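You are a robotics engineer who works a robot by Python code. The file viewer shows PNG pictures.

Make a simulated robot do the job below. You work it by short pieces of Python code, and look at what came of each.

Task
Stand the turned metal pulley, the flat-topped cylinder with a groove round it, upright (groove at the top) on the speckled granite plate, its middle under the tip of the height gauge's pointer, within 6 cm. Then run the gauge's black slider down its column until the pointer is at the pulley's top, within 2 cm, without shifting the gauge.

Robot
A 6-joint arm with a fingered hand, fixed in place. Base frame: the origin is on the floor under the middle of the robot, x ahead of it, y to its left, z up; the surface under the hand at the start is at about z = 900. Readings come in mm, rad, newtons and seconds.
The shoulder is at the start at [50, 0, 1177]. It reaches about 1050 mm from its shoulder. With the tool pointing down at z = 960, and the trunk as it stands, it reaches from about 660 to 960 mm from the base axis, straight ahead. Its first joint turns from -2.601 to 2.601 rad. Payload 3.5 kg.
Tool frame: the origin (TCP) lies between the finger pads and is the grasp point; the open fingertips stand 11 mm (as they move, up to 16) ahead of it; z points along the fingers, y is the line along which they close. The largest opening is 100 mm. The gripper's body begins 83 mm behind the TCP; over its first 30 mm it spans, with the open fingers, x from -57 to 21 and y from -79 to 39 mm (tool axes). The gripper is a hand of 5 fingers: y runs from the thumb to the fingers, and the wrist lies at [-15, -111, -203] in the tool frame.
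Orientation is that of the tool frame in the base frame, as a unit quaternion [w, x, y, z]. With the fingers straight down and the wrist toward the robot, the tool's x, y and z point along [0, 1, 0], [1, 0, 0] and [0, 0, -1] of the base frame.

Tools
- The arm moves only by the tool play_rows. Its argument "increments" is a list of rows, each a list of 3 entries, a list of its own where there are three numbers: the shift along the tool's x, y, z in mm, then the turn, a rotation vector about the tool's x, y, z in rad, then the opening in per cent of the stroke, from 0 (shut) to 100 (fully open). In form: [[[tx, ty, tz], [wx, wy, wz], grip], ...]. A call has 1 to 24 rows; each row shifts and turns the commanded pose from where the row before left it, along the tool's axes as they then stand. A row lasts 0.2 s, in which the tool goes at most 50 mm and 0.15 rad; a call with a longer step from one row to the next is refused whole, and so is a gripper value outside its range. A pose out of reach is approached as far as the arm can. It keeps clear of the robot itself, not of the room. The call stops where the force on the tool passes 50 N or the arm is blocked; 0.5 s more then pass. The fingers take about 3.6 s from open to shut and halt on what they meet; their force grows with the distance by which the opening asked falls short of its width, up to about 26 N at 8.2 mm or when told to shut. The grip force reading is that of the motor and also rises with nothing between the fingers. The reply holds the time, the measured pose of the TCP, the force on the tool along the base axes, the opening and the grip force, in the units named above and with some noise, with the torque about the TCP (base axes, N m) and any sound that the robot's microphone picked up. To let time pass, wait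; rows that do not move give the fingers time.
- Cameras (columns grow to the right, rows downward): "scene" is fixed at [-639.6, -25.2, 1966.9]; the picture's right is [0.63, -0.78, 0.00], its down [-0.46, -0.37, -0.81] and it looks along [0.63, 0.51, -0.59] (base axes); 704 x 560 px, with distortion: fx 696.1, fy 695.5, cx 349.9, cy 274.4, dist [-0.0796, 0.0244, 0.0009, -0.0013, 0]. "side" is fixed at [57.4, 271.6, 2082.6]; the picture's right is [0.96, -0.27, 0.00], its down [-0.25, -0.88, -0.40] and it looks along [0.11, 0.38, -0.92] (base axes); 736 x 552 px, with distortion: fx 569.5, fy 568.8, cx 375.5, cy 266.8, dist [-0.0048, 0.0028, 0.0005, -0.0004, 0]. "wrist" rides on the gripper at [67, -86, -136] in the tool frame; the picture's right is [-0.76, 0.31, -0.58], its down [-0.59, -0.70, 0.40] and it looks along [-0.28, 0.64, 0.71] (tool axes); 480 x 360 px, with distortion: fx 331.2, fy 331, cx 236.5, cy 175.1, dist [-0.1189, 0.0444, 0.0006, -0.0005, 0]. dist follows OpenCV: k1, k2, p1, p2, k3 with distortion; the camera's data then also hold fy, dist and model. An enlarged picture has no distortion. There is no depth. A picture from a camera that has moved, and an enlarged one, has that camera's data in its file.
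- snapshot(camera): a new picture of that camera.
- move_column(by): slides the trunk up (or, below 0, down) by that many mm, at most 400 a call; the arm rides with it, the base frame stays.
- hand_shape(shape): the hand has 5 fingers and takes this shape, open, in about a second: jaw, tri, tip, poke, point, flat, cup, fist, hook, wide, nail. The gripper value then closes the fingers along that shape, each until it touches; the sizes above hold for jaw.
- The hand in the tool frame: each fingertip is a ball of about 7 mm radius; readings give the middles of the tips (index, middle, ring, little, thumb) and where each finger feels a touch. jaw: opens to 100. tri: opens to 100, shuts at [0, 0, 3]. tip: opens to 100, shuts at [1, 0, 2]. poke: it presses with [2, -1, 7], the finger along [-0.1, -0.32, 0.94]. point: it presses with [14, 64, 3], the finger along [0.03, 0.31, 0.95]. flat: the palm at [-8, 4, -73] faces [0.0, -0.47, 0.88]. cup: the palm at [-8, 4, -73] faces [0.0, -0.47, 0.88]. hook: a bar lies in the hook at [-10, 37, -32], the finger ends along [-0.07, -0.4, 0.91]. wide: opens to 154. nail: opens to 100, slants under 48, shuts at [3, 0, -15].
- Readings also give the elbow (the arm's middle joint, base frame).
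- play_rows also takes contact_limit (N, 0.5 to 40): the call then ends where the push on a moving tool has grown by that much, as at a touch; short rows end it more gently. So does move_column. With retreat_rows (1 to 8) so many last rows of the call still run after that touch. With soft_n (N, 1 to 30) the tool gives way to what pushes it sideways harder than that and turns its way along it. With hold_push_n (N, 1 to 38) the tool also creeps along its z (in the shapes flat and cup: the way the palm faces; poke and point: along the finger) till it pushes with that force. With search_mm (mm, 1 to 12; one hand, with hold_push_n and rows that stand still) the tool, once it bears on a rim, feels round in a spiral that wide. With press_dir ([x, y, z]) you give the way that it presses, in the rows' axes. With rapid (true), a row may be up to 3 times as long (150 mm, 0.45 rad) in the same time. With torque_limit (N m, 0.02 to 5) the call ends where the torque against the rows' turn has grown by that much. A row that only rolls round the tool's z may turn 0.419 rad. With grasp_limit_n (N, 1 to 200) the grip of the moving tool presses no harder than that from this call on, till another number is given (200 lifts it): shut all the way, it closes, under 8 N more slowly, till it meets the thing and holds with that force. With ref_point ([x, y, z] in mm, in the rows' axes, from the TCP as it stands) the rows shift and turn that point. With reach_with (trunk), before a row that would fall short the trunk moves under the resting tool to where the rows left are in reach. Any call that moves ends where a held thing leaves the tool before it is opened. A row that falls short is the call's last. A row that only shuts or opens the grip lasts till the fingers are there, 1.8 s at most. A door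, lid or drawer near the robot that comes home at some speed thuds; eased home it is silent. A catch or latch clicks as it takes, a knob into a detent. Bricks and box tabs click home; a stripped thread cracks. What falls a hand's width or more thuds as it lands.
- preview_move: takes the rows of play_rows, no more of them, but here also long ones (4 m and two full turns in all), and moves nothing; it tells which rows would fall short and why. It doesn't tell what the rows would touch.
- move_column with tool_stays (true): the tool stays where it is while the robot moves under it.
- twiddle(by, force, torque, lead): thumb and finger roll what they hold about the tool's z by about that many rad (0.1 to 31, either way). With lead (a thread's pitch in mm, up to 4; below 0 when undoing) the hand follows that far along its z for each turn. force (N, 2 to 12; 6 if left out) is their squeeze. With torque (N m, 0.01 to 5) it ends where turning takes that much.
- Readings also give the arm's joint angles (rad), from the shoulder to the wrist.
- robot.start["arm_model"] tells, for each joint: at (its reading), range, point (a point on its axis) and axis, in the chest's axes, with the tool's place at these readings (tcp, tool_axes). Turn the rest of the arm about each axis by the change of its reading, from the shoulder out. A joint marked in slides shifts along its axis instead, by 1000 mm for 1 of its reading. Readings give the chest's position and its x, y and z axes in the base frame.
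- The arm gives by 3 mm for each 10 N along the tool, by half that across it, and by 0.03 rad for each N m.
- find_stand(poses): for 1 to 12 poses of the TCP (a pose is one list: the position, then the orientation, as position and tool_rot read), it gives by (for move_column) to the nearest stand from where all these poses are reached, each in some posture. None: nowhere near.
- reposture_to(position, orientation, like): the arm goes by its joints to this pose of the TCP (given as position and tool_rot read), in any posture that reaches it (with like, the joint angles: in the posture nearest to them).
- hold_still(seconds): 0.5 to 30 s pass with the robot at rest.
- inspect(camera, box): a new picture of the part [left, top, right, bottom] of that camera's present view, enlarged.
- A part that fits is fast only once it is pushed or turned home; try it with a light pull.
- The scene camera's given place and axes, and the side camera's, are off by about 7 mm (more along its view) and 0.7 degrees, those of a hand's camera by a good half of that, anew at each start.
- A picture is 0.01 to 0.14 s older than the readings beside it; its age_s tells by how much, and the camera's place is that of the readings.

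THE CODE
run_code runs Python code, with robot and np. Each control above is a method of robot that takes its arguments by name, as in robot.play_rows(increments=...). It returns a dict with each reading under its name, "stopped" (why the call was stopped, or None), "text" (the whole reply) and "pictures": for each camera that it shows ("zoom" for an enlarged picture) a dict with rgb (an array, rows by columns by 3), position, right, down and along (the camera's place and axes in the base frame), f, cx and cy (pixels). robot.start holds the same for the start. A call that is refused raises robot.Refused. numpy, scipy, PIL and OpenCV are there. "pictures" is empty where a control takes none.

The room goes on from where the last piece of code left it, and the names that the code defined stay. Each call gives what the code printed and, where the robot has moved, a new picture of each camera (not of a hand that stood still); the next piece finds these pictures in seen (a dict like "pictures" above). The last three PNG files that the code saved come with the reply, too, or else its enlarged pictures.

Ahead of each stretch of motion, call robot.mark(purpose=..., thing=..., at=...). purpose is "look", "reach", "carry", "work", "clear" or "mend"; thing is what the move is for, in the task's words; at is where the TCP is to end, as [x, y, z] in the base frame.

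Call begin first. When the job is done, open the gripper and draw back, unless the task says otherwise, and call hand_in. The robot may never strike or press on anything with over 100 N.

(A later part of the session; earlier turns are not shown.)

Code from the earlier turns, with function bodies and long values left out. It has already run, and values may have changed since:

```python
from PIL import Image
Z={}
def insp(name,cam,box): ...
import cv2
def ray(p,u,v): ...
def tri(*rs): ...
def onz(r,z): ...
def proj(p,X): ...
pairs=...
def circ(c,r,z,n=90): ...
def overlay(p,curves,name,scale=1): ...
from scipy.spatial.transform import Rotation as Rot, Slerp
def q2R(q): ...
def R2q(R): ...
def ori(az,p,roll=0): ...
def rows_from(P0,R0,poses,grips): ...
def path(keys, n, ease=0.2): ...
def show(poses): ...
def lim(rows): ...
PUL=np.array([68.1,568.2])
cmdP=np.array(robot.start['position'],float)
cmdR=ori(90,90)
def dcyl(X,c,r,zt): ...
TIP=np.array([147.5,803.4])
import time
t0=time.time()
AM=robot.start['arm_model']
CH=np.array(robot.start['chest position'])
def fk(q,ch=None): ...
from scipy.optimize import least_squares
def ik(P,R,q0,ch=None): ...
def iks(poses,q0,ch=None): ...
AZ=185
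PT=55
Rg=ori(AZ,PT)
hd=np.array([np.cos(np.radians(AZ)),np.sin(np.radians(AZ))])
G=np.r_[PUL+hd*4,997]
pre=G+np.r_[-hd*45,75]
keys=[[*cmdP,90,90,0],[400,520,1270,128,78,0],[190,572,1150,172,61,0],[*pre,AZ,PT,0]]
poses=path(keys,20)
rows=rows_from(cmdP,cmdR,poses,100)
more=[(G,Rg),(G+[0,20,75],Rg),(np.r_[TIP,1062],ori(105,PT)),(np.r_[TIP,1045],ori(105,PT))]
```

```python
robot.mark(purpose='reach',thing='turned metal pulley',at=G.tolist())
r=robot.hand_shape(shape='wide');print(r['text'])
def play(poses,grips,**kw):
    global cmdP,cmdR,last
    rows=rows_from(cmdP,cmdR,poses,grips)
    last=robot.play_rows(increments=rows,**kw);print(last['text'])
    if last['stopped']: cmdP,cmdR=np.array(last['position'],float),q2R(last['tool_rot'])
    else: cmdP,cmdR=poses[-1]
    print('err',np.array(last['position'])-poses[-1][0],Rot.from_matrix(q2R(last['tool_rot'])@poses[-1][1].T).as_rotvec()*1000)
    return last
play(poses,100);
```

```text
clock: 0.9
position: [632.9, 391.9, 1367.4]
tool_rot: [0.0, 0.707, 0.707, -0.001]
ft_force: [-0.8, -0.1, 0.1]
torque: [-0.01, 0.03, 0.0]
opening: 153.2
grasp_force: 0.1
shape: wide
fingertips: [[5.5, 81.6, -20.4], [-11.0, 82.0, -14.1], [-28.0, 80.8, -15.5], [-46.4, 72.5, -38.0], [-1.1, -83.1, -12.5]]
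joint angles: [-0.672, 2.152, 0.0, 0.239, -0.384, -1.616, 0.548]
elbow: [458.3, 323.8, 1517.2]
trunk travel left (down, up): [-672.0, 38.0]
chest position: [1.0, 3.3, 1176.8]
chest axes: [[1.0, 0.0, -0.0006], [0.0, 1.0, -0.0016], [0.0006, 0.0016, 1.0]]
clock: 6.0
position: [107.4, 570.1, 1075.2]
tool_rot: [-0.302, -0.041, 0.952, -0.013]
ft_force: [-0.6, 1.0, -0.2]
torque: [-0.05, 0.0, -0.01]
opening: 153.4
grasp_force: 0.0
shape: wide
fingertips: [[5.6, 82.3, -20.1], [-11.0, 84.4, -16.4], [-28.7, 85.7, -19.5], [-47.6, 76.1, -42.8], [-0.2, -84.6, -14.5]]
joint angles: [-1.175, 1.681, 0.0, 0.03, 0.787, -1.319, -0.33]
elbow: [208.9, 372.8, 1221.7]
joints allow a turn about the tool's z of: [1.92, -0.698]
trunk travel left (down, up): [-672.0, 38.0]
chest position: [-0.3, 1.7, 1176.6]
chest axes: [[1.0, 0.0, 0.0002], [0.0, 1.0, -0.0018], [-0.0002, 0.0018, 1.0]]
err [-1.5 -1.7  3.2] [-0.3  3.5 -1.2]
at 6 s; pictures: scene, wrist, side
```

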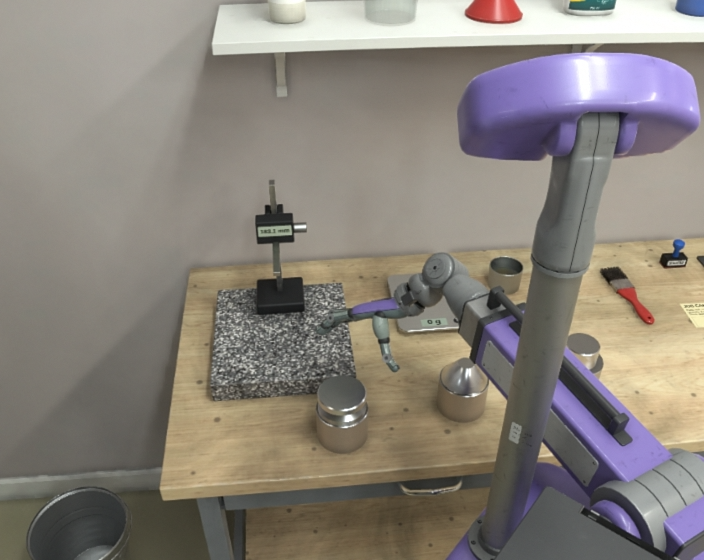

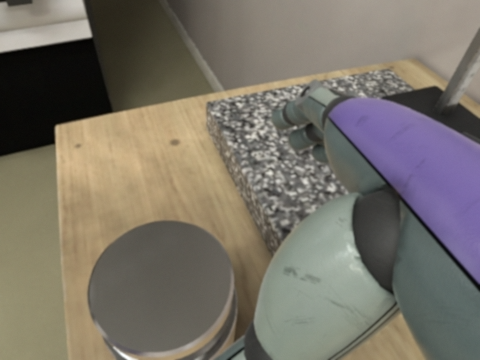

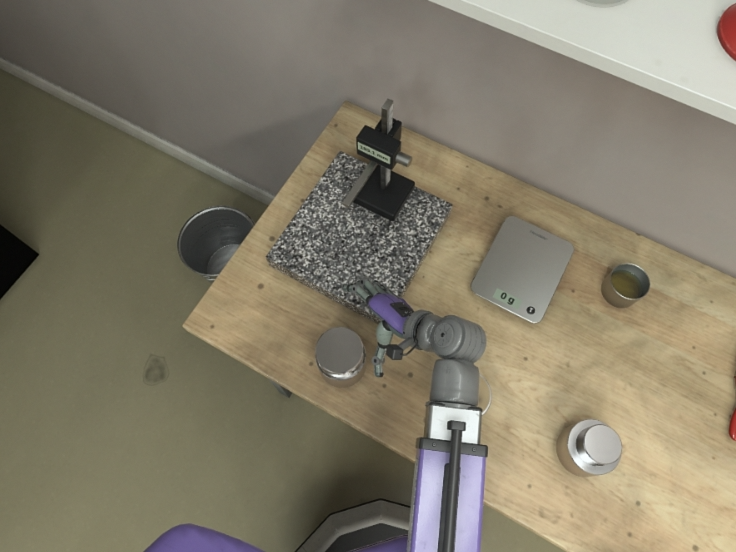

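```python
def tips(r):
    return np.array(r['position'])+np.array(r['fingertips'])@q2R(r['tool_rot']).T
def ball(p,c,rad=7):
    t=np.linspace(0,2*np.pi,30)[:,None];return c+rad*(np.cos(t)*p['right']+np.sin(t)*p['down'])
W1=seen['wrist'];st1=last
p=insp('h_sc','scene',[310,290,430,390]);q=insp('h_si','side',[310,270,440,390]);w=insp('h_w','wrist',[60,190,280,360])
overlay(p,[ball(p,c) for c in tips(last)],'a.png');overlay(q,[ball(q,c) for c in tips(last)],'b.png')
overlay(w,[circ(PUL,46,1015)],'c.png',2)
```

```text
h_sc (563, 704, 3) {'position': array([-639.6,  -25.2, 1966.9]), 'right': array([ 0.6, -0.8,  0. ]), 'down': array([-0.5, -0.4, -0.8]), 'along': array([ 0.6,  0.5, -0.6]), 'f': 3902.2, 'cx': 238.4, 'cy': -87.5, 'age_s': 0.08}
h_si (550, 736, 3) {'position': array([  57.4,  271.6, 2082.6]), 'right': array([ 1. , -0.3,  0. ]), 'down': array([-0.2, -0.9, -0.4]), 'along': array([ 0.1,  0.4, -0.9]), 'f': 2608.7, 'cx': 370.0, 'cy': -14.6, 'age_s': 0.119}
h_w (358, 480, 3) {'position': array([ 137.3,  486.5, 1222.2]), 'right': array([0.9, 0.4, 0. ]), 'down': array([ 0.3, -0.7, -0.7]), 'along': array([-0.2,  0.6, -0.7]), 'f': 654.1, 'cx': 380.4, 'cy': -29.6, 'age_s': 0.019}
at 6 s; pictures: a.png, b.png, c.png
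```

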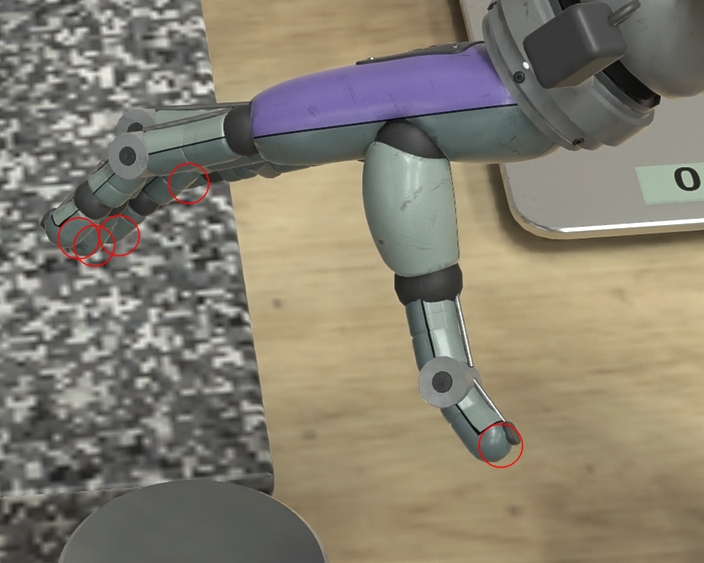

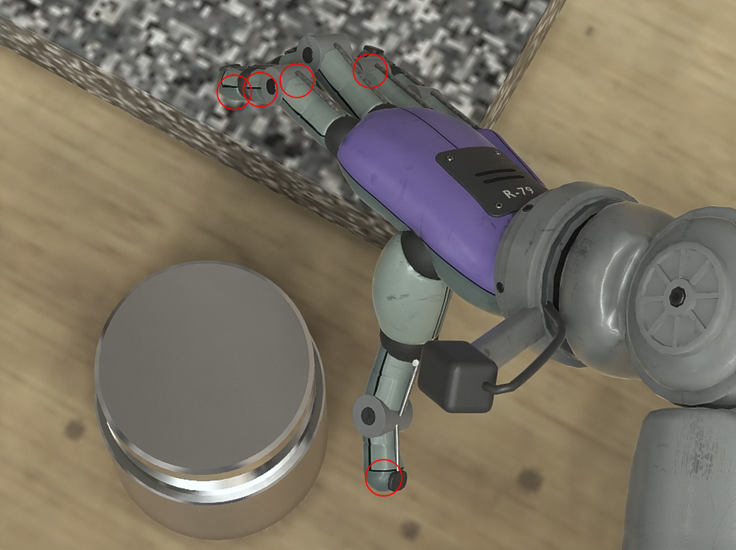

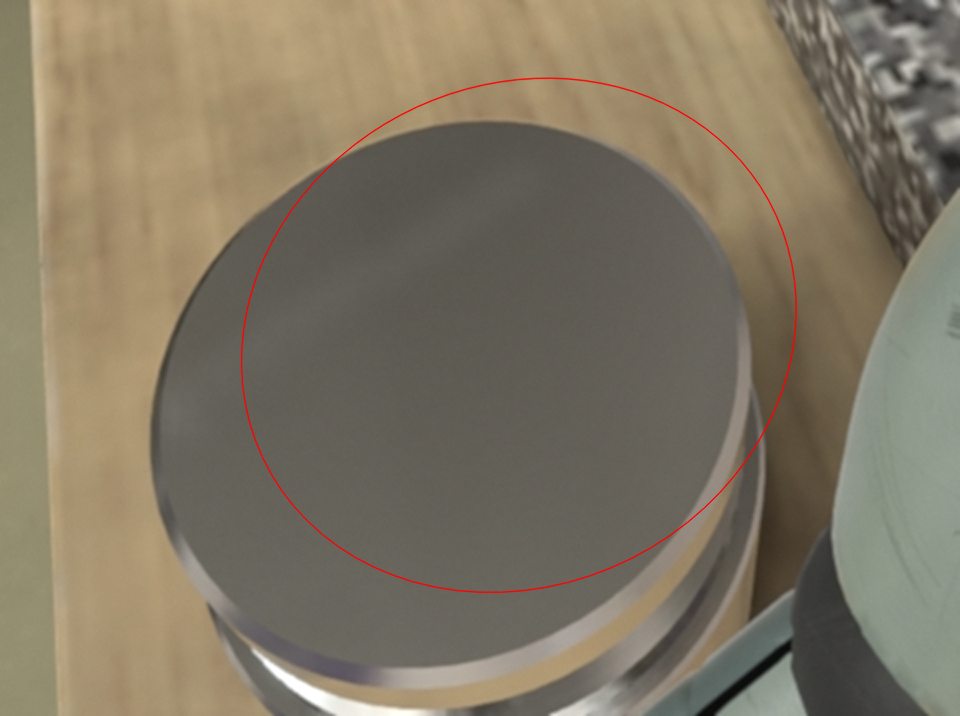

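```python
feats=[np.array(x) for x in ([-36,831,952],[188.5,1055.4,952.6],[174.8,618.7,952.1],[247.1,1237.3,902.9],[255.7,903.8,983.5])]
overlay(W1,[ball(W1,c) for c in list(tips(last))+feats]+[circ(PUL,46,1015)],'a.png',2)
rim=np.array([(490,121),(152,430),(750,350),(400,688),(240,230),(680,200),(660,570),(230,625)])/2-0.25
def fitc(p,rim,z=None,r=None):
    def f(v):
        zz=v[2] if z is None else z; rr=v[2] if r is None else r
        return [np.linalg.norm(onz(ray(p,*q),zz)[:2]-v[:2])-rr for q in rim]
    s=least_squares(f,[68,568,1015 if z is None else 46]);return s.x,s.fun
print(fitc(w,rim,z=1015),fitc(w,rim,r=46))
with np.printoptions(precision=3): print({a:b for a,b in W1.items() if a!='rgb'})
print(tri(ray(p,492,444),ray(q,383,478)),tips(last)[4])
print(tri(ray(p,64,233),ray(q,235,92)),tips(last)[0])
```

```text
(array([ 63.7, 554. ,  47.2]), array([-0.1, -0.1,  0.7, -0. ,  0.2, -0.4, -0.4,  0.1])) (array([  65.6,  552.3, 1020.4]), array([-0.1, -0.1,  0.7, -0. ,  0.2, -0.4, -0.4,  0.1]))
{'position': array([ 137.3,  486.5, 1222.2]), 'right': array([0.921, 0.387, 0.038]), 'down': array([ 0.313, -0.679, -0.665]), 'along': array([-0.231,  0.624, -0.746]), 'f': 331.2, 'cx': 236.5, 'cy': 175.1, 'fy': 331.0, 'dist': array([-0.119,  0.044,  0.001, -0.001,  0.   ]), 'model': 'radial', 'age_s': 0.019}
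(array([ 122.5,  487.6, 1086.7]), [1.5, 1.5]) [ 123.2  486.5 1086.9]
(array([ 106.6,  655.2, 1094.8]), [2.8, 2.8]) [ 107.3  652.7 1094.9]
at 6 s; pictures: a.png
```

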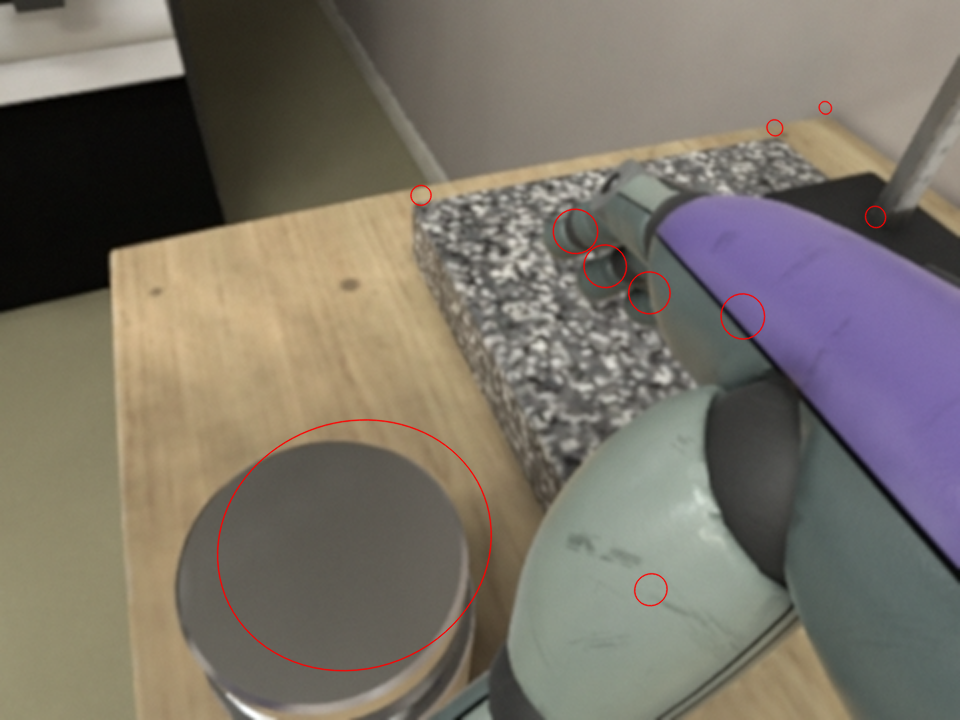

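```python
insp('l_sc','scene',[140,370,300,510]);insp('l_si','side',[170,230,330,350]);a=insp('l_w','wrist',[40,50,250,200]);b=insp('t_w','wrist',[250,45,430,180])
Image.fromarray(np.vstack([cv2.resize(x['rgb'],None,fx=2,fy=2,interpolation=cv2.INTER_CUBIC) for x in (a,b)])).save('w2.png')
import os
os.remove('l_w.png');os.remove('t_w.png')
```

```text
l_sc (563, 704, 3) {'position': array([-639.6,  -25.2, 1966.9]), 'right': array([ 0.6, -0.8,  0. ]), 'down': array([-0.5, -0.4, -0.8]), 'along': array([ 0.6,  0.5, -0.6]), 'f': 2736.8, 'cx': 868.2, 'cy': -376.9, 'age_s': 0.08}
l_si (550, 736, 3) {'position': array([  57.4,  271.6, 2082.6]), 'right': array([ 1. , -0.3,  0. ]), 'down': array([-0.2, -0.9, -0.4]), 'along': array([ 0.1,  0.4, -0.9]), 'f': 2606.9, 'cx': 942.5, 'cy': 169.0, 'age_s': 0.119}
l_w (358, 480, 3) {'position': array([ 137.3,  486.5, 1222.2]), 'right': array([0.9, 0.4, 0. ]), 'down': array([ 0.3, -0.7, -0.7]), 'along': array([-0.2,  0.6, -0.7]), 'f': 719.7, 'cx': 450.0, 'cy': 294.6, 'age_s': 0.019}
t_w (358, 480, 3) {'position': array([ 137.3,  486.5, 1222.2]), 'right': array([0.9, 0.4, 0. ]), 'down': array([ 0.3, -0.7, -0.7]), 'along': array([-0.2,  0.6, -0.7]), 'f': 831.9, 'cx': -33.9, 'cy': 345.7, 'age_s': 0.019}
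at 6 s; pictures: l_sc.png, l_si.png, w2.png
```

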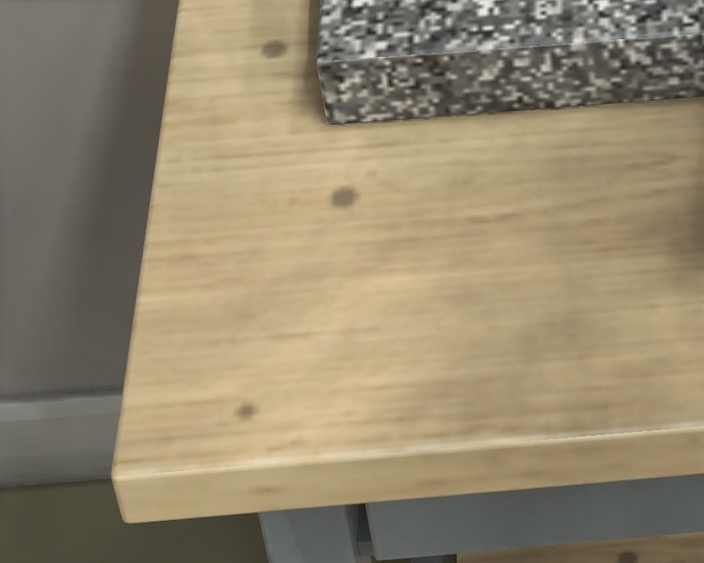

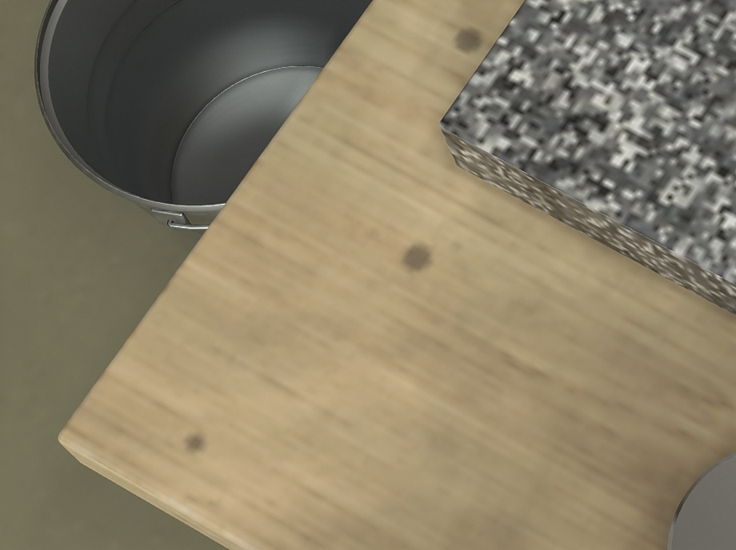

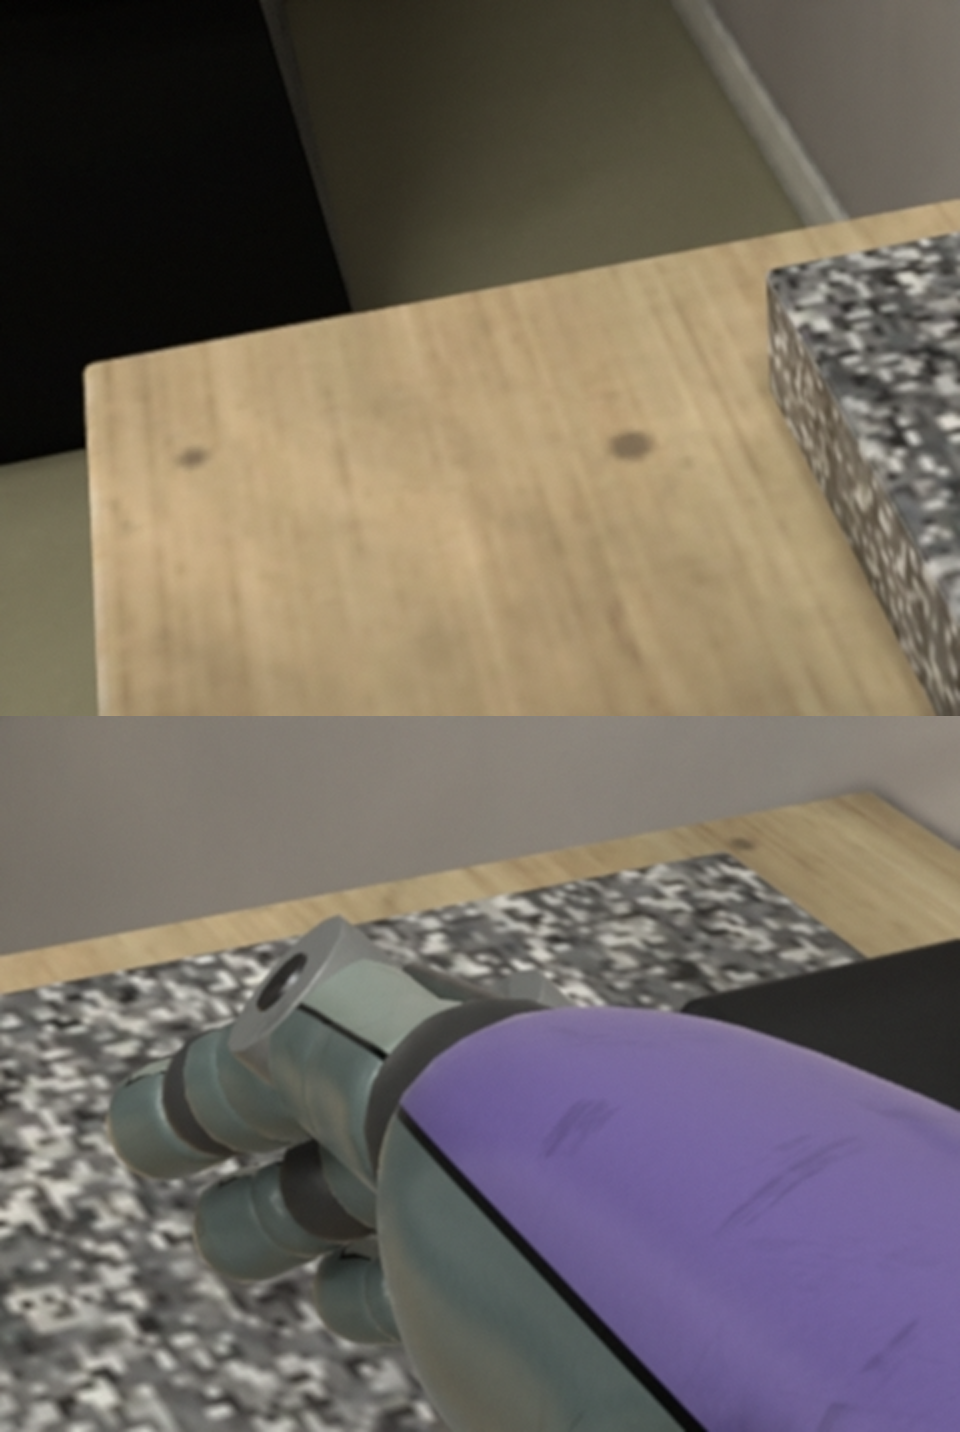

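```python
Rt1=q2R(st1['tool_rot'])
camof=lambda n:'wrist' if n.endswith('_w') else ('scene' if 'sc' in n else 'side')
lw=lambda x,y:('l_w',(x/2-.25,y/2-.25));tw=lambda x,y:('t_w',(x/2-.25,(y-716)/2-.25))
obs={k:[(a,pa),(b,pb)] for k,(a,pa,b,pb) in pairs.items() if k!='pulley top'}
obs['kA']=[('l_sc',(343,197)),('l_si',(416,258)),lw(631,445)]
obs['kB']=[('l_sc',(246,411)),('l_si',(195,442)),lw(192,458)]
obs['kC']=[('l_sc',(274,48)),('l_si',(468,40))]
obs['plate FL']=[('l_sc',(317,62)),('l_si',(441,124)),lw(767,272)]
obs['table FL']=[('l_sc',(112,474)),('l_si',(57,439)),lw(84,366)]
obs['plate BL'].append(tw(729,852));obs['knot'].append(tw(741,844));obs['table BL'].append(tw(873,792))
obs['thumb']=[('h_sc',(492,444)),('h_si',(383,478))]
obs['index']=[('h_sc',(64,233)),('h_si',(235,92)),tw(158,1128)]
obs['middle']=[tw(243,1232)];obs['ring']=[tw(362,1297)]
known={'thumb':tips(st1)[4],'index':tips(st1)[0],'middle':tips(st1)[1],'ring':tips(st1)[2]}
ontab=['kA','kB','kC','knot','knot2','knot3','knot4','knot5']
names=list(obs);X0=[known[k] if k in known else tri(*[ray(Z[a],*b) for a,b in obs[k][:2]])[0] for k in names]
ci={'scene':0,'side':1,'wrist':2}
def corr(p,e):
    B=np.stack([p['right'],p['down'],p['along']],1);B2=B@Rot.from_rotvec(e[3:]/1000).as_matrix()
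    q=dict(p);q['position']=p['position']+B@e[:3];q['right'],q['down'],q['along']=B2.T;return q
rims={'h_w':rim,'si_p':[(205,275),(469,272),(337,148),(337,403)],'sc_p':[(211,220),(461,215),(337,127),(337,311)]}
def res(v,verbose=False):
    E=v[:18].reshape(3,6);pc=v[18:22];zt=v[22];X=v[23:].reshape(-1,3);out=[]
    C={n:corr(Z[n],E[ci[camof(n)]]) for n in Z}
    out+=list(E[0]/[5,5,9,8,8,8])+list(E[1]/[5,5,9,8,8,8])+list(E[2]/[3,3,5,6,6,6])
    for k,x in zip(names,X):
        for a,b in obs[k]:
            e=(proj(C[a],x)[0]-b)/(3 if k in known else 1.5);out+=list(e)
            if verbose and np.abs(e).max()>1.5: print(k,a,e)
        if k in known: out+=list((x-known[k])/1.0)
        if k in ontab: out.append((x[2]-zt)/.3)
    for n,R_ in rims.items(): out+=[(np.linalg.norm(onz(ray(C[n],*q),pc[2])[:2]-pc[:2])-pc[3])/.5 for q in R_]
    return np.array(out)
s=least_squares(res,np.r_[np.zeros(18),68,568,1015,46,901,np.ravel(X0)]);res(s.x,True)
E=s.x[:18].reshape(3,6);print(s.cost,E,s.x[18:23]);XP=dict(zip(names,s.x[23:].reshape(-1,3)))
for k in names: print(k,XP[k],XP[k]-known[k] if k in known else '')
```

```text
index h_si [-0.7 -1.7]
25.87746296639354 [[ 0.8 -1.2  4.9 -2.8  2.5  3.3]
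 [-0.4 -2.4 -0.1 -4.4  0.7  5.2]
 [ 6.1 -4.6 11.2  5.6 -2.9 -4.6]] [  67.5  564.8 1018.2   45.7  903. ]
col top FL [ 249.7  907.9 1260.9] 
col top FR [ 257.4  900.1 1261.1] 
col top BR [ 274.4  916.9 1259.6] 
ptr tip topL [ 143.4  804.  1143.8] 
ptr tip topR [ 153.6  795.  1143.2] 
slider top BL [ 223.3  928.7 1193.3] 
slider top BR [ 278.4  873.7 1192.9] 
slider top FL [ 199.6  905.2 1192.5] 
slider top FR [ 255.5  850.7 1190.7] 
disp TL [ 201.1  900.7 1184.4] 
disp TR [ 250.3  851.3 1184.6] 
disp BR [ 251.   852.3 1159.3] 
disp BL [ 201.3  902.3 1159.5] 
plate BL [ 190.6 1050.4  951.7] 
plate BR [399.6 838.4 952.5] 
table BL [ 249.6 1231.1  901.8] 
knot [ 205.6 1160.6  903. ] 
knot2 [442.8 901.  903. ] 
knot3 [  3.6 583.6 903. ] 
knot4 [138.9 497.2 902.9] 
knot5 [197.  504.1 903. ] 
plate FR top [174.2 614.6 952.5] 
kA [-63.4 784.8 903. ] 
kB [-182.3  721.5  903. ] 
kC [-14.8 893.1 903. ] 
plate FL [-34.3 828.3 949.9] 
table FL [-244.6  741.6  903. ] 
thumb [ 122.4  485.5 1086.4] [-0.7 -1.1 -0.5]
index [ 107.   652.6 1095.2] [-0.3 -0.1  0.4]
middle [ 118.9  655.7 1082.2] [ 0.4 -0.  -0.1]
ring [ 134.8  658.7 1074.8] [0.2 0.2 0.2]
at 6 s; pictures: none, as the robot has not moved
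```

```python
PUL=np.array([67.5,564.5]);cmdP=np.array(last['position'],float)
G=np.r_[PUL+hd*6,996]
poses=path([[*cmdP,AZ,PT,0],[*G,AZ,PT,0]],7,0.3)
gr=[100,100,97,93,89,85,82]
print(robot.preview_move(increments=rows_from(cmdP,cmdR,poses,gr))['text'])
robot.mark(purpose='reach',thing='turned metal pulley',at=G.tolist())
play(poses,gr);
insp('g_sc','scene',[280,330,420,460]);insp('g_si','side',[290,280,420,400]);
```

```text
every row is in reach
fingertips at the last pose, as now bent (base frame): [[62.0, 648.0, 1014.0], [73.0, 650.0, 1001.0], [89.0, 652.0, 995.0], [119.0, 646.0, 1002.0], [78.0, 481.0, 1006.0]]
clock: 7.9
position: [62.1, 563.4, 994.8]
tool_rot: [-0.302, -0.041, 0.952, -0.013]
ft_force: [0.5, 0.3, -0.1]
torque: [0.02, -0.01, -0.03]
opening: 130.4
grasp_force: 5.1
shape: wide
fingertips: [[5.7, 69.4, -9.0], [-11.4, 70.5, -5.7], [-26.6, 71.6, -7.9], [-43.5, 66.4, -29.9], [0.7, -72.3, -3.2]]
joint angles: [-1.257, 1.522, 0.0, 0.007, 0.805, -1.15, -0.389]
elbow: [171.5, 367.8, 1156.1]
joints allow a turn about the tool's z of: [0.0, -0.873]
trunk travel left (down, up): [-672.0, 38.0]
chest position: [-0.4, 1.5, 1176.6]
chest axes: [[1.0, 0.0, 0.0003], [0.0, 1.0, -0.0017], [-0.0003, 0.0017, 1.0]]
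err [ 0.6 -0.6 -1.2] [-0.3  3.5 -1.2]
g_sc (563, 704, 3) {'position': array([-639.6,  -25.2, 1966.9]), 'right': array([ 0.6, -0.8,  0. ]), 'down': array([-0.5, -0.4, -0.8]), 'along': array([ 0.6,  0.5, -0.6]), 'f': 2988.0, 'cx': 351.2, 'cy': -239.1, 'age_s': 0.084}
g_si (550, 736, 3) {'position': array([  57.4,  271.6, 2082.6]), 'right': array([ 1. , -0.3,  0. ]), 'down': array([-0.2, -0.9, -0.4]), 'along': array([ 0.1,  0.4, -0.9]), 'f': 2608.7, 'cx': 461.7, 'cy': -60.4, 'age_s': 0.122}
at 8 s; pictures: scene, wrist, side, g_sc.png, g_si.png
```

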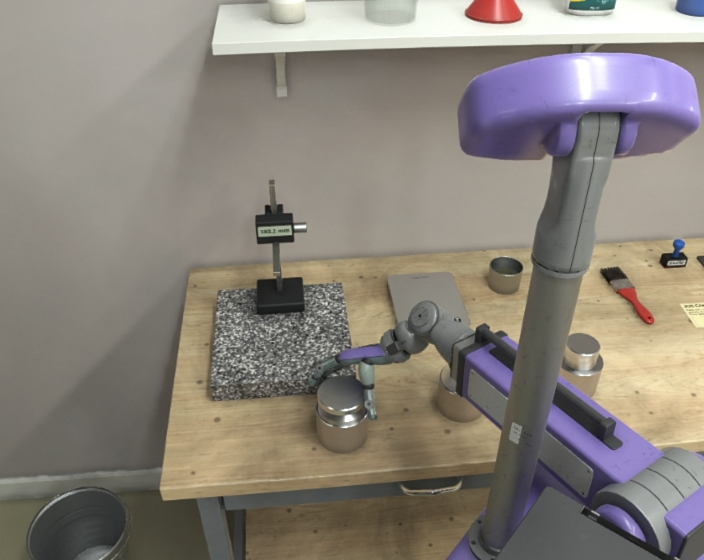

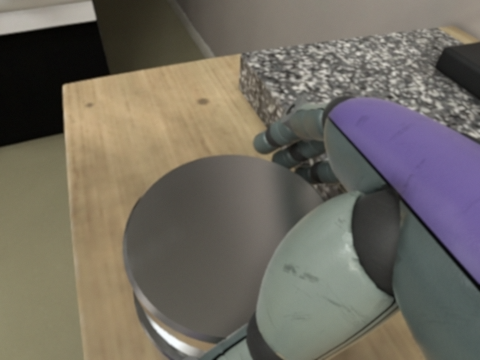

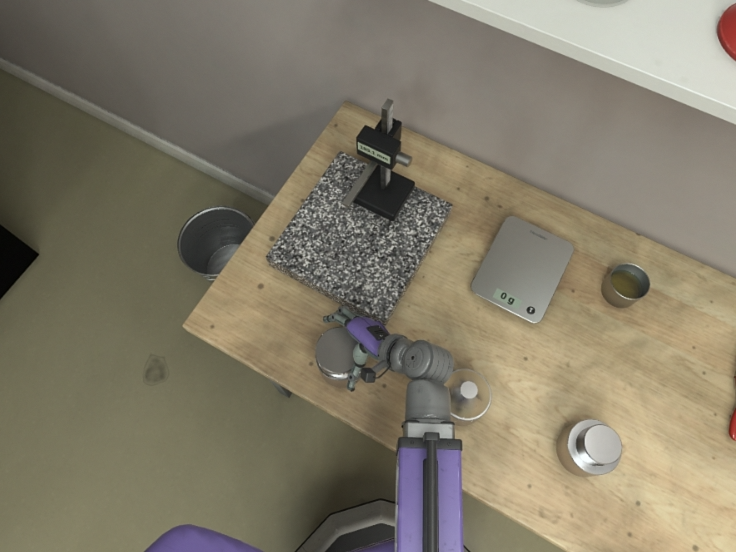

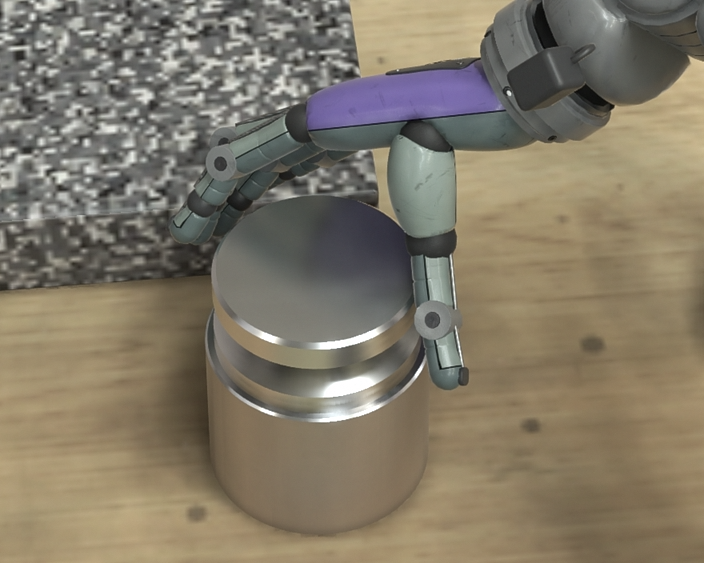

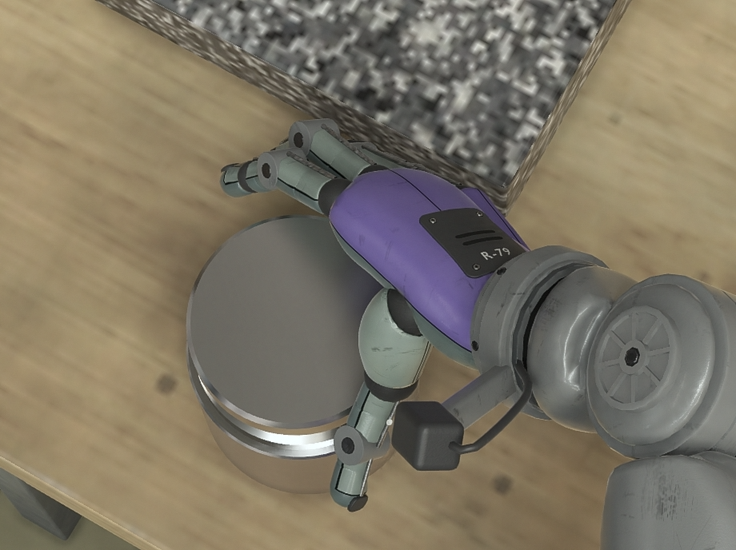

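```python
def cray(n,u,v): return ray(corr(Z[n],E[ci[camof(n)]]),u,v)
def intool(X,st): return (X-np.array(st['position']))@q2R(st['tool_rot'])
st2=last
for k,(a,b) in {'th tip':((447,375),(346,498)),'th IP':((432,320),(348,445)),'th MCP':((432,243),(390,385)),'th base':((424,138),(405,312)),'ix tip':((187,228),(236,180)),'ix DIP':((200,202),(248,177)),'ix PIP':((220,163),(266,170)),'ix MCP':((301,122),(334,198))}.items():
    X,e=tri(cray('g_sc',*a),cray('g_si',*b));print(k,X,e,intool(X,st2))
for k,(a,b) in {'th tip':((492,444),(383,478)),'th IP':((442,382),(368,416)),'th MCP':((430,283),(403,345)),'th base':((412,145),(420,255)),'ix PIP':((127,156),(271,87))}.items():
    X,e=tri(cray('h_sc',*a),cray('h_si',*b));print(k,X,e,intool(X,st1))
print(intool(circ(PUL,46,1016,25),st2))
```

```text
th tip [  68.   492.1 1000.6] [1.4, 1.4] [  3.6 -71.5  -4.6]
th IP [  74.8  507.7 1018.8] [0.2, 0.2] [  7.4 -56.6 -24.2]
th MCP [  96.8  523.7 1036.9] [0.9, 0.9] [ -1.2 -42.5 -52.4]
th base [ 108.9  539.  1081. ] [0.2, 0.2] [ 13.3 -28.3 -96.1]
ix tip [  58.6  633.9 1007.3] [0.9, 0.9] [  5.1  70.6 -11.7]
ix DIP [  63.6  629.3 1022.1] [0.3, 0.3] [  9.9  65.6 -26.5]
ix PIP [  71.4  623.2 1043.7] [0.1, 0.1] [ 16.5  58.8 -48.3]
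ix MCP [  94.7  596.  1067.3] [0.2, 0.2] [ 12.9  29.7 -79.6]
th tip [ 121.6  484.5 1086.8] [0.3, 0.3] [  1.1 -86.5 -13.4]
th IP [ 121.9  505.6 1101.4] [0.1, 0.1] [  7.8 -65.5 -26.6]
th MCP [ 140.8  524.4 1120. ] [0.5, 0.5] [  1.8 -48.4 -53.5]
th base [ 153.4  543.8 1160.2] [0.7, 0.7] [ 13.5 -30.1 -94.6]
ix PIP [ 119.6  635.3 1129.4] [0.1, 0.1] [ 16.7  64.  -54.5]
[[-29.7  -3.3 -46.9]
 [-29.3   8.7 -46.6]
 [-26.3  20.1 -44.5]
 [-21.   30.2 -40.8]
 [-13.8  38.3 -35.7]
 [ -5.1  43.9 -29.5]
 [  4.5  46.5 -22.8]
 [ 14.3  45.9 -15.8]
 [ 23.7  42.3  -9.2]
 [ 31.9  35.8  -3.4]
 [ 38.6  27.    1.3]
 [ 43.1  16.3   4.4]
 [ 45.2   4.6   5.9]
 [ 44.8  -7.4   5.6]
 [ 41.8 -18.9   3.5]
 [ 36.5 -29.   -0.2]
 [ 29.3 -37.1  -5.3]
 [ 20.6 -42.6 -11.4]
 [ 11.  -45.2 -18.2]
 [  1.2 -44.7 -25.1]
 [ -8.2 -41.  -31.7]
 [-16.4 -34.6 -37.5]
 [-23.1 -25.7 -42.2]
 [-27.6 -15.  -45.4]
 [-29.7  -3.3 -46.9]]
at 8 s; pictures: none, as the robot has not moved
```

```python
play([(cmdP,cmdR)],0);
insp('g2_sc','scene',[280,330,420,460]);insp('g2_si','side',[290,280,420,400]);
```

```text
clock: 10.6
position: [62.3, 563.6, 994.9]
tool_rot: [-0.302, -0.041, 0.952, -0.009]
ft_force: [1.1, 0.3, 2.2]
mean force: [0.39, 1.43, 1.05]
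torque: [0.23, 0.03, -0.02]
opening: 85.0
grasp_force: 25.6
shape: wide
fingertips: [[5.7, 56.7, -0.1], [-11.0, 48.8, 4.0], [-26.9, 50.2, 0.7], [-44.2, 53.0, -19.3], [0.9, -47.2, 2.6]]
touch: [[6.8, 43.9, -19.9], [-11.2, 44.5, 4.1], [-27.2, 46.3, 3.6], -, [0.1, -45.9, -7.3]]
joint angles: [-1.255, 1.52, 0.0, 0.007, 0.808, -1.145, -0.396]
elbow: [167.0, 367.8, 1158.1]
joints allow a turn about the tool's z of: [0.0, -0.873]
trunk travel left (down, up): [-672.0, 38.0]
chest position: [-0.3, 1.5, 1176.6]
chest axes: [[1.0, 0.0, 0.0002], [0.0, 1.0, -0.0017], [-0.0002, 0.0017, 1.0]]
err [ 0.8 -0.4 -1.1] [ 7.3  3.8 -3.6]
g2_sc (563, 704, 3) {'position': array([-639.6,  -25.2, 1966.9]), 'right': array([ 0.6, -0.8,  0. ]), 'down': array([-0.5, -0.4, -0.8]), 'along': array([ 0.6,  0.5, -0.6]), 'f': 2988.0, 'cx': 351.2, 'cy': -239.1, 'age_s': 0.107}
g2_si (550, 736, 3) {'position': array([  57.4,  271.6, 2082.6]), 'right': array([ 1. , -0.3,  0. ]), 'down': array([-0.2, -0.9, -0.4]), 'along': array([ 0.1,  0.4, -0.9]), 'f': 2608.7, 'cx': 461.7, 'cy': -60.4, 'age_s': 0.079}
at 11 s; pictures: scene, wrist, side, g2_sc.png, g2_si.png
```

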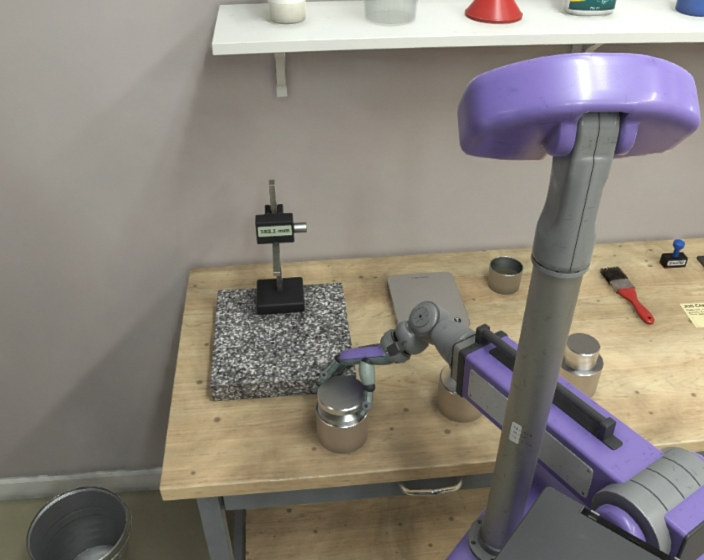

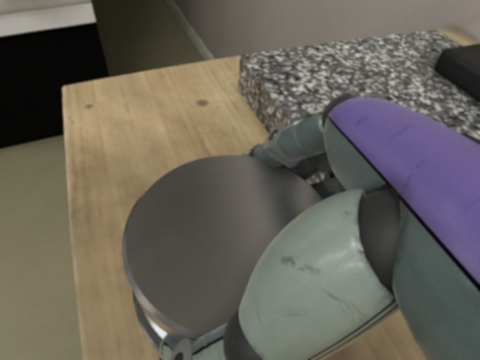

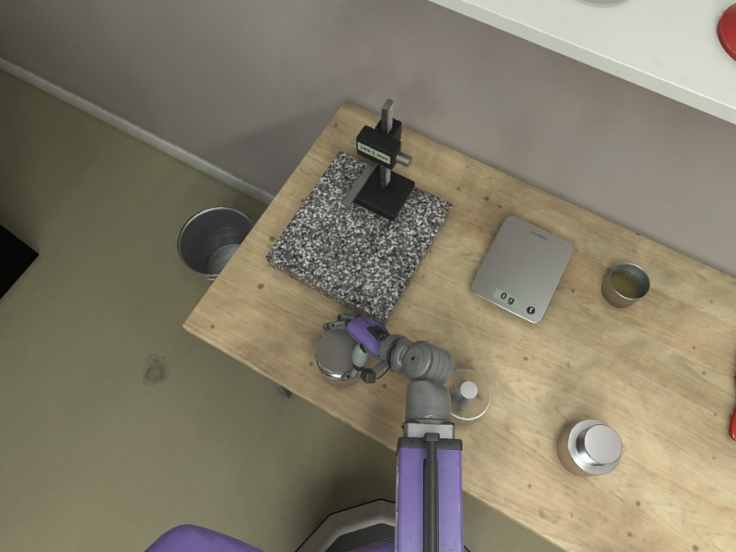

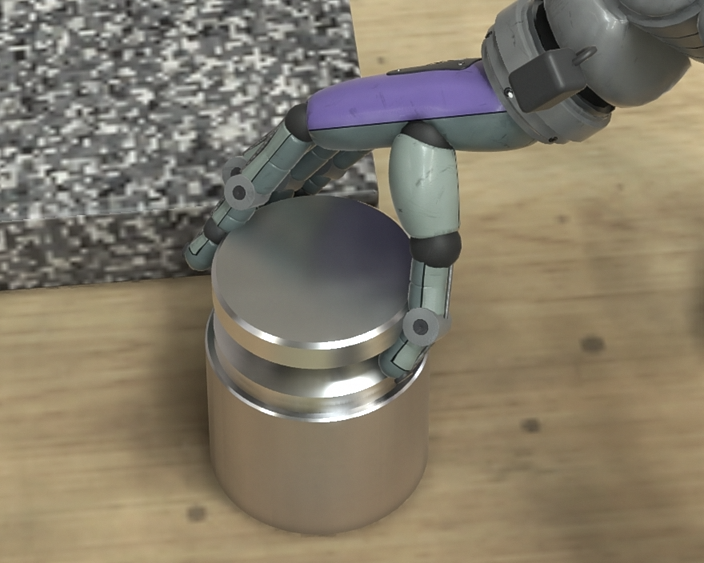

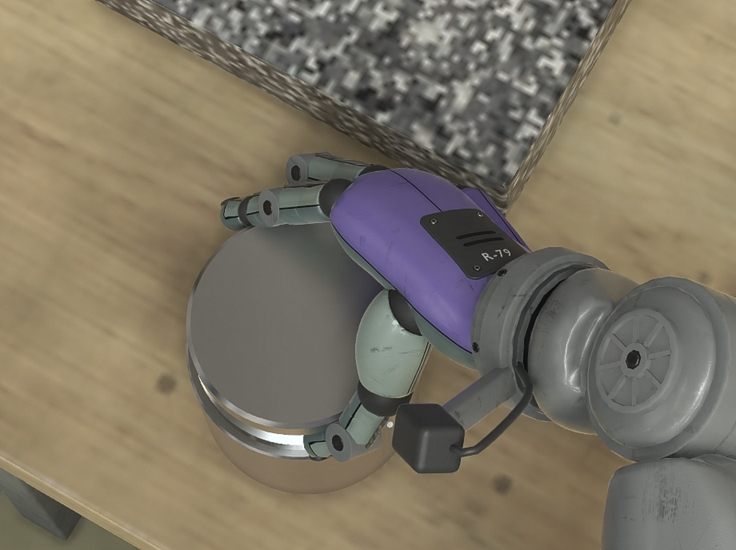

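```python
TIP=np.array([148.5,799.5]);st_g=last
robot.mark(purpose='carry',thing='turned metal pulley',at=[147,802,1045])
P0=cmdP.copy()
play([(P0+[0,0,dz],cmdR) for dz in (3,8,15,22,27)],0);
insp('g3_sc','scene',[280,330,420,460]);insp('g3_si','side',[290,280,420,400]);
```

```text
clock: 12.2
position: [61.9, 563.7, 1022.2]
tool_rot: [-0.305, -0.041, 0.951, -0.011]
ft_force: [-0.1, -0.6, -21.7]
torque: [0.13, 0.27, -0.02]
opening: 71.9
grasp_force: 25.9
shape: wide
fingertips: [[7.0, 42.4, 2.8], [-14.1, 54.7, 2.9], [-29.8, 49.6, -0.1], [-43.9, 54.6, -22.5], [-7.2, -42.8, 3.0]]
touch: [[2.9, 41.1, 7.2], [-12.9, 50.2, -1.3], [-27.2, 45.1, -1.6], -, [-8.2, -43.9, -0.3]]
joint angles: [-1.255, 1.578, 0.0, 0.005, 0.796, -1.189, -0.349]
elbow: [167.1, 363.5, 1181.2]
joints allow a turn about the tool's z of: [0.0, -0.698]
trunk travel left (down, up): [-672.0, 38.0]
chest position: [-0.9, 3.5, 1175.2]
chest axes: [[1.0, 0.0, 0.0001], [0.0, 1.0, -0.0032], [-0.0001, 0.0032, 1.0]]
err [ 0.4 -0.3 -0.8] [ 3.2 10.  -2.4]
g3_sc (563, 704, 3) {'position': array([-639.6,  -25.2, 1966.9]), 'right': array([ 0.6, -0.8,  0. ]), 'down': array([-0.5, -0.4, -0.8]), 'along': array([ 0.6,  0.5, -0.6]), 'f': 2988.0, 'cx': 351.2, 'cy': -239.1, 'age_s': 0.085}
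g3_si (550, 736, 3) {'position': array([  57.4,  271.6, 2082.6]), 'right': array([ 1. , -0.3,  0. ]), 'down': array([-0.2, -0.9, -0.4]), 'along': array([ 0.1,  0.4, -0.9]), 'f': 2608.7, 'cx': 461.7, 'cy': -60.4, 'age_s': 0.124}
at 12 s; pictures: scene, wrist, side, g3_sc.png, g3_si.png
```

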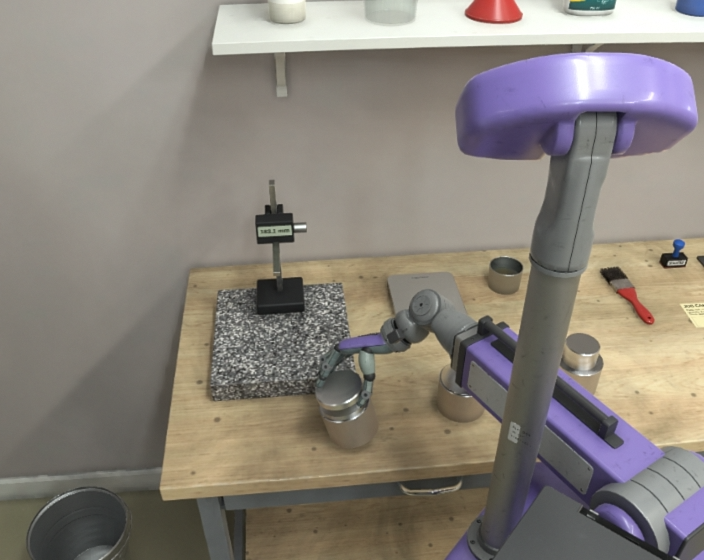

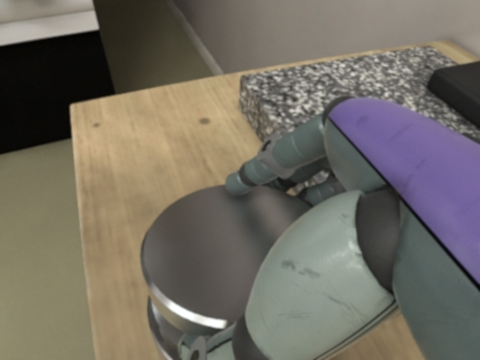

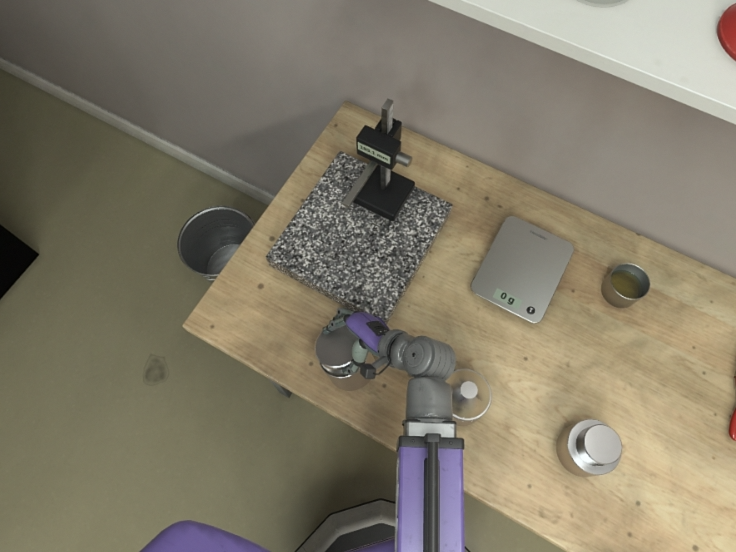

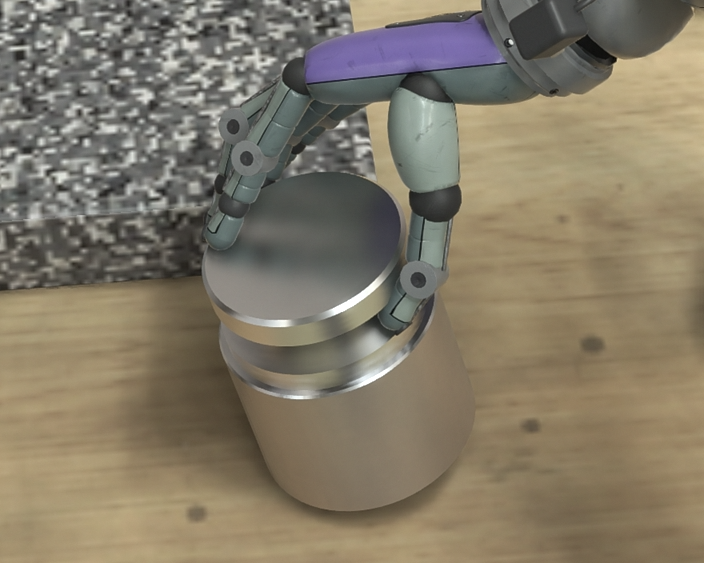

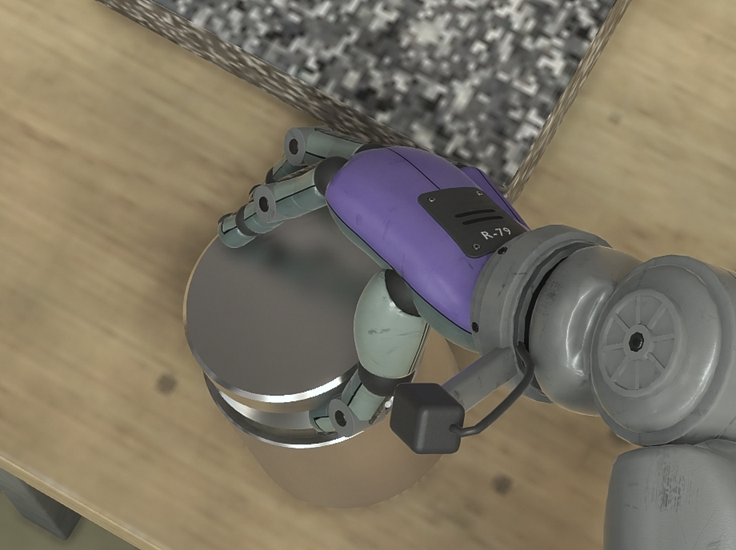

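```python
r=robot.hold_still(seconds=1.5);print(r['text']);st3=r
insp('g4_sc','scene',[280,330,420,460]);insp('g4_si','side',[290,280,420,400]);
def fitdisc(rims,x0,rad=45.7):
    def f(v):
        n=np.array([v[3],v[4],1]);n/=np.linalg.norm(n);out=[]
        for nm,pts in rims.items():
            for q in pts:
                o,d=cray(nm,*q);X=o+d*((v[:3]-o)@n)/(d@n);out.append(np.linalg.norm(X-v[:3])-rad)
        return out
    s=least_squares(f,x0);n=np.array([s.x[3],s.x[4],1]);return s.x[:3],n/np.linalg.norm(n),s.fun
c,n,e=fitdisc({'g3_sc':[(202,265),(280,328),(405,232),(330,172),(370,297),(225,311),(385,190)],'g3_si':[(182,315),(280,403),(205,374),(340,383),(200,255)]},[62,565,1030,0,0])
print(c,n*100,np.degrees(np.arccos(n[2])),e,'lowest',c[2]-114*n[2]-50*np.hypot(*n[:2]))
for t in tips(r):
    d=t-c;print('below top %.1f radius %.1f'%(-d@n,np.linalg.norm(d-(d@n)*n)))
```

```text
clock: 13.7
position: [62.2, 565.3, 1024.0]
tool_rot: [-0.305, -0.042, 0.951, -0.01]
ft_force: [-0.2, 1.1, -18.4]
mean force: [-0.14, -0.06, -19.73]
torque: [0.23, 0.23, 0.03]
opening: 73.5
grasp_force: 26.3
shape: wide
fingertips: [[5.8, 37.7, 3.6], [-13.0, 55.2, 3.1], [-29.7, 51.9, -0.1], [-43.9, 54.6, -22.5], [-4.6, -39.8, 4.1]]
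touch: [[3.3, 37.1, 8.1], [-13.0, 51.9, 1.6], [-27.7, 47.4, -2.3], -, [-4.7, -40.3, -2.4]]
joint angles: [-1.253, 1.578, 0.0, 0.005, 0.798, -1.189, -0.351]
elbow: [167.1, 363.5, 1181.2]
trunk travel left (down, up): [-672.0, 38.0]
chest position: [-1.0, 3.1, 1175.3]
chest axes: [[1.0, 0.0, 0.0001], [0.0, 1.0, -0.0029], [-0.0001, 0.0029, 1.0]]
g4_sc (563, 704, 3) {'position': array([-639.6,  -25.2, 1966.9]), 'right': array([ 0.6, -0.8,  0. ]), 'down': array([-0.5, -0.4, -0.8]), 'along': array([ 0.6,  0.5, -0.6]), 'f': 2988.0, 'cx': 351.2, 'cy': -239.1, 'age_s': 0.113}
g4_si (550, 736, 3) {'position': array([  57.4,  271.6, 2082.6]), 'right': array([ 1. , -0.3,  0. ]), 'down': array([-0.2, -0.9, -0.4]), 'along': array([ 0.1,  0.4, -0.9]), 'f': 2608.7, 'cx': 461.7, 'cy': -60.4, 'age_s': 0.085}
[  66.6  571.8 1027.6] [-14.3  18.   97.3] 13.276031465027486 [-0.3 -0.  -0.4  0.   0.5 -0.6 -0.2  0.  -0.1  0.3 -0.6 -0.2] lowest 905.1685462132723
below top -4.7 radius 33.5
below top 4.0 radius 50.9
below top 13.5 radius 52.1
below top 6.4 radius 65.9
below top 18.0 radius 43.5
at 14 s; pictures: scene, wrist, side, g4_sc.png, g4_si.png
```

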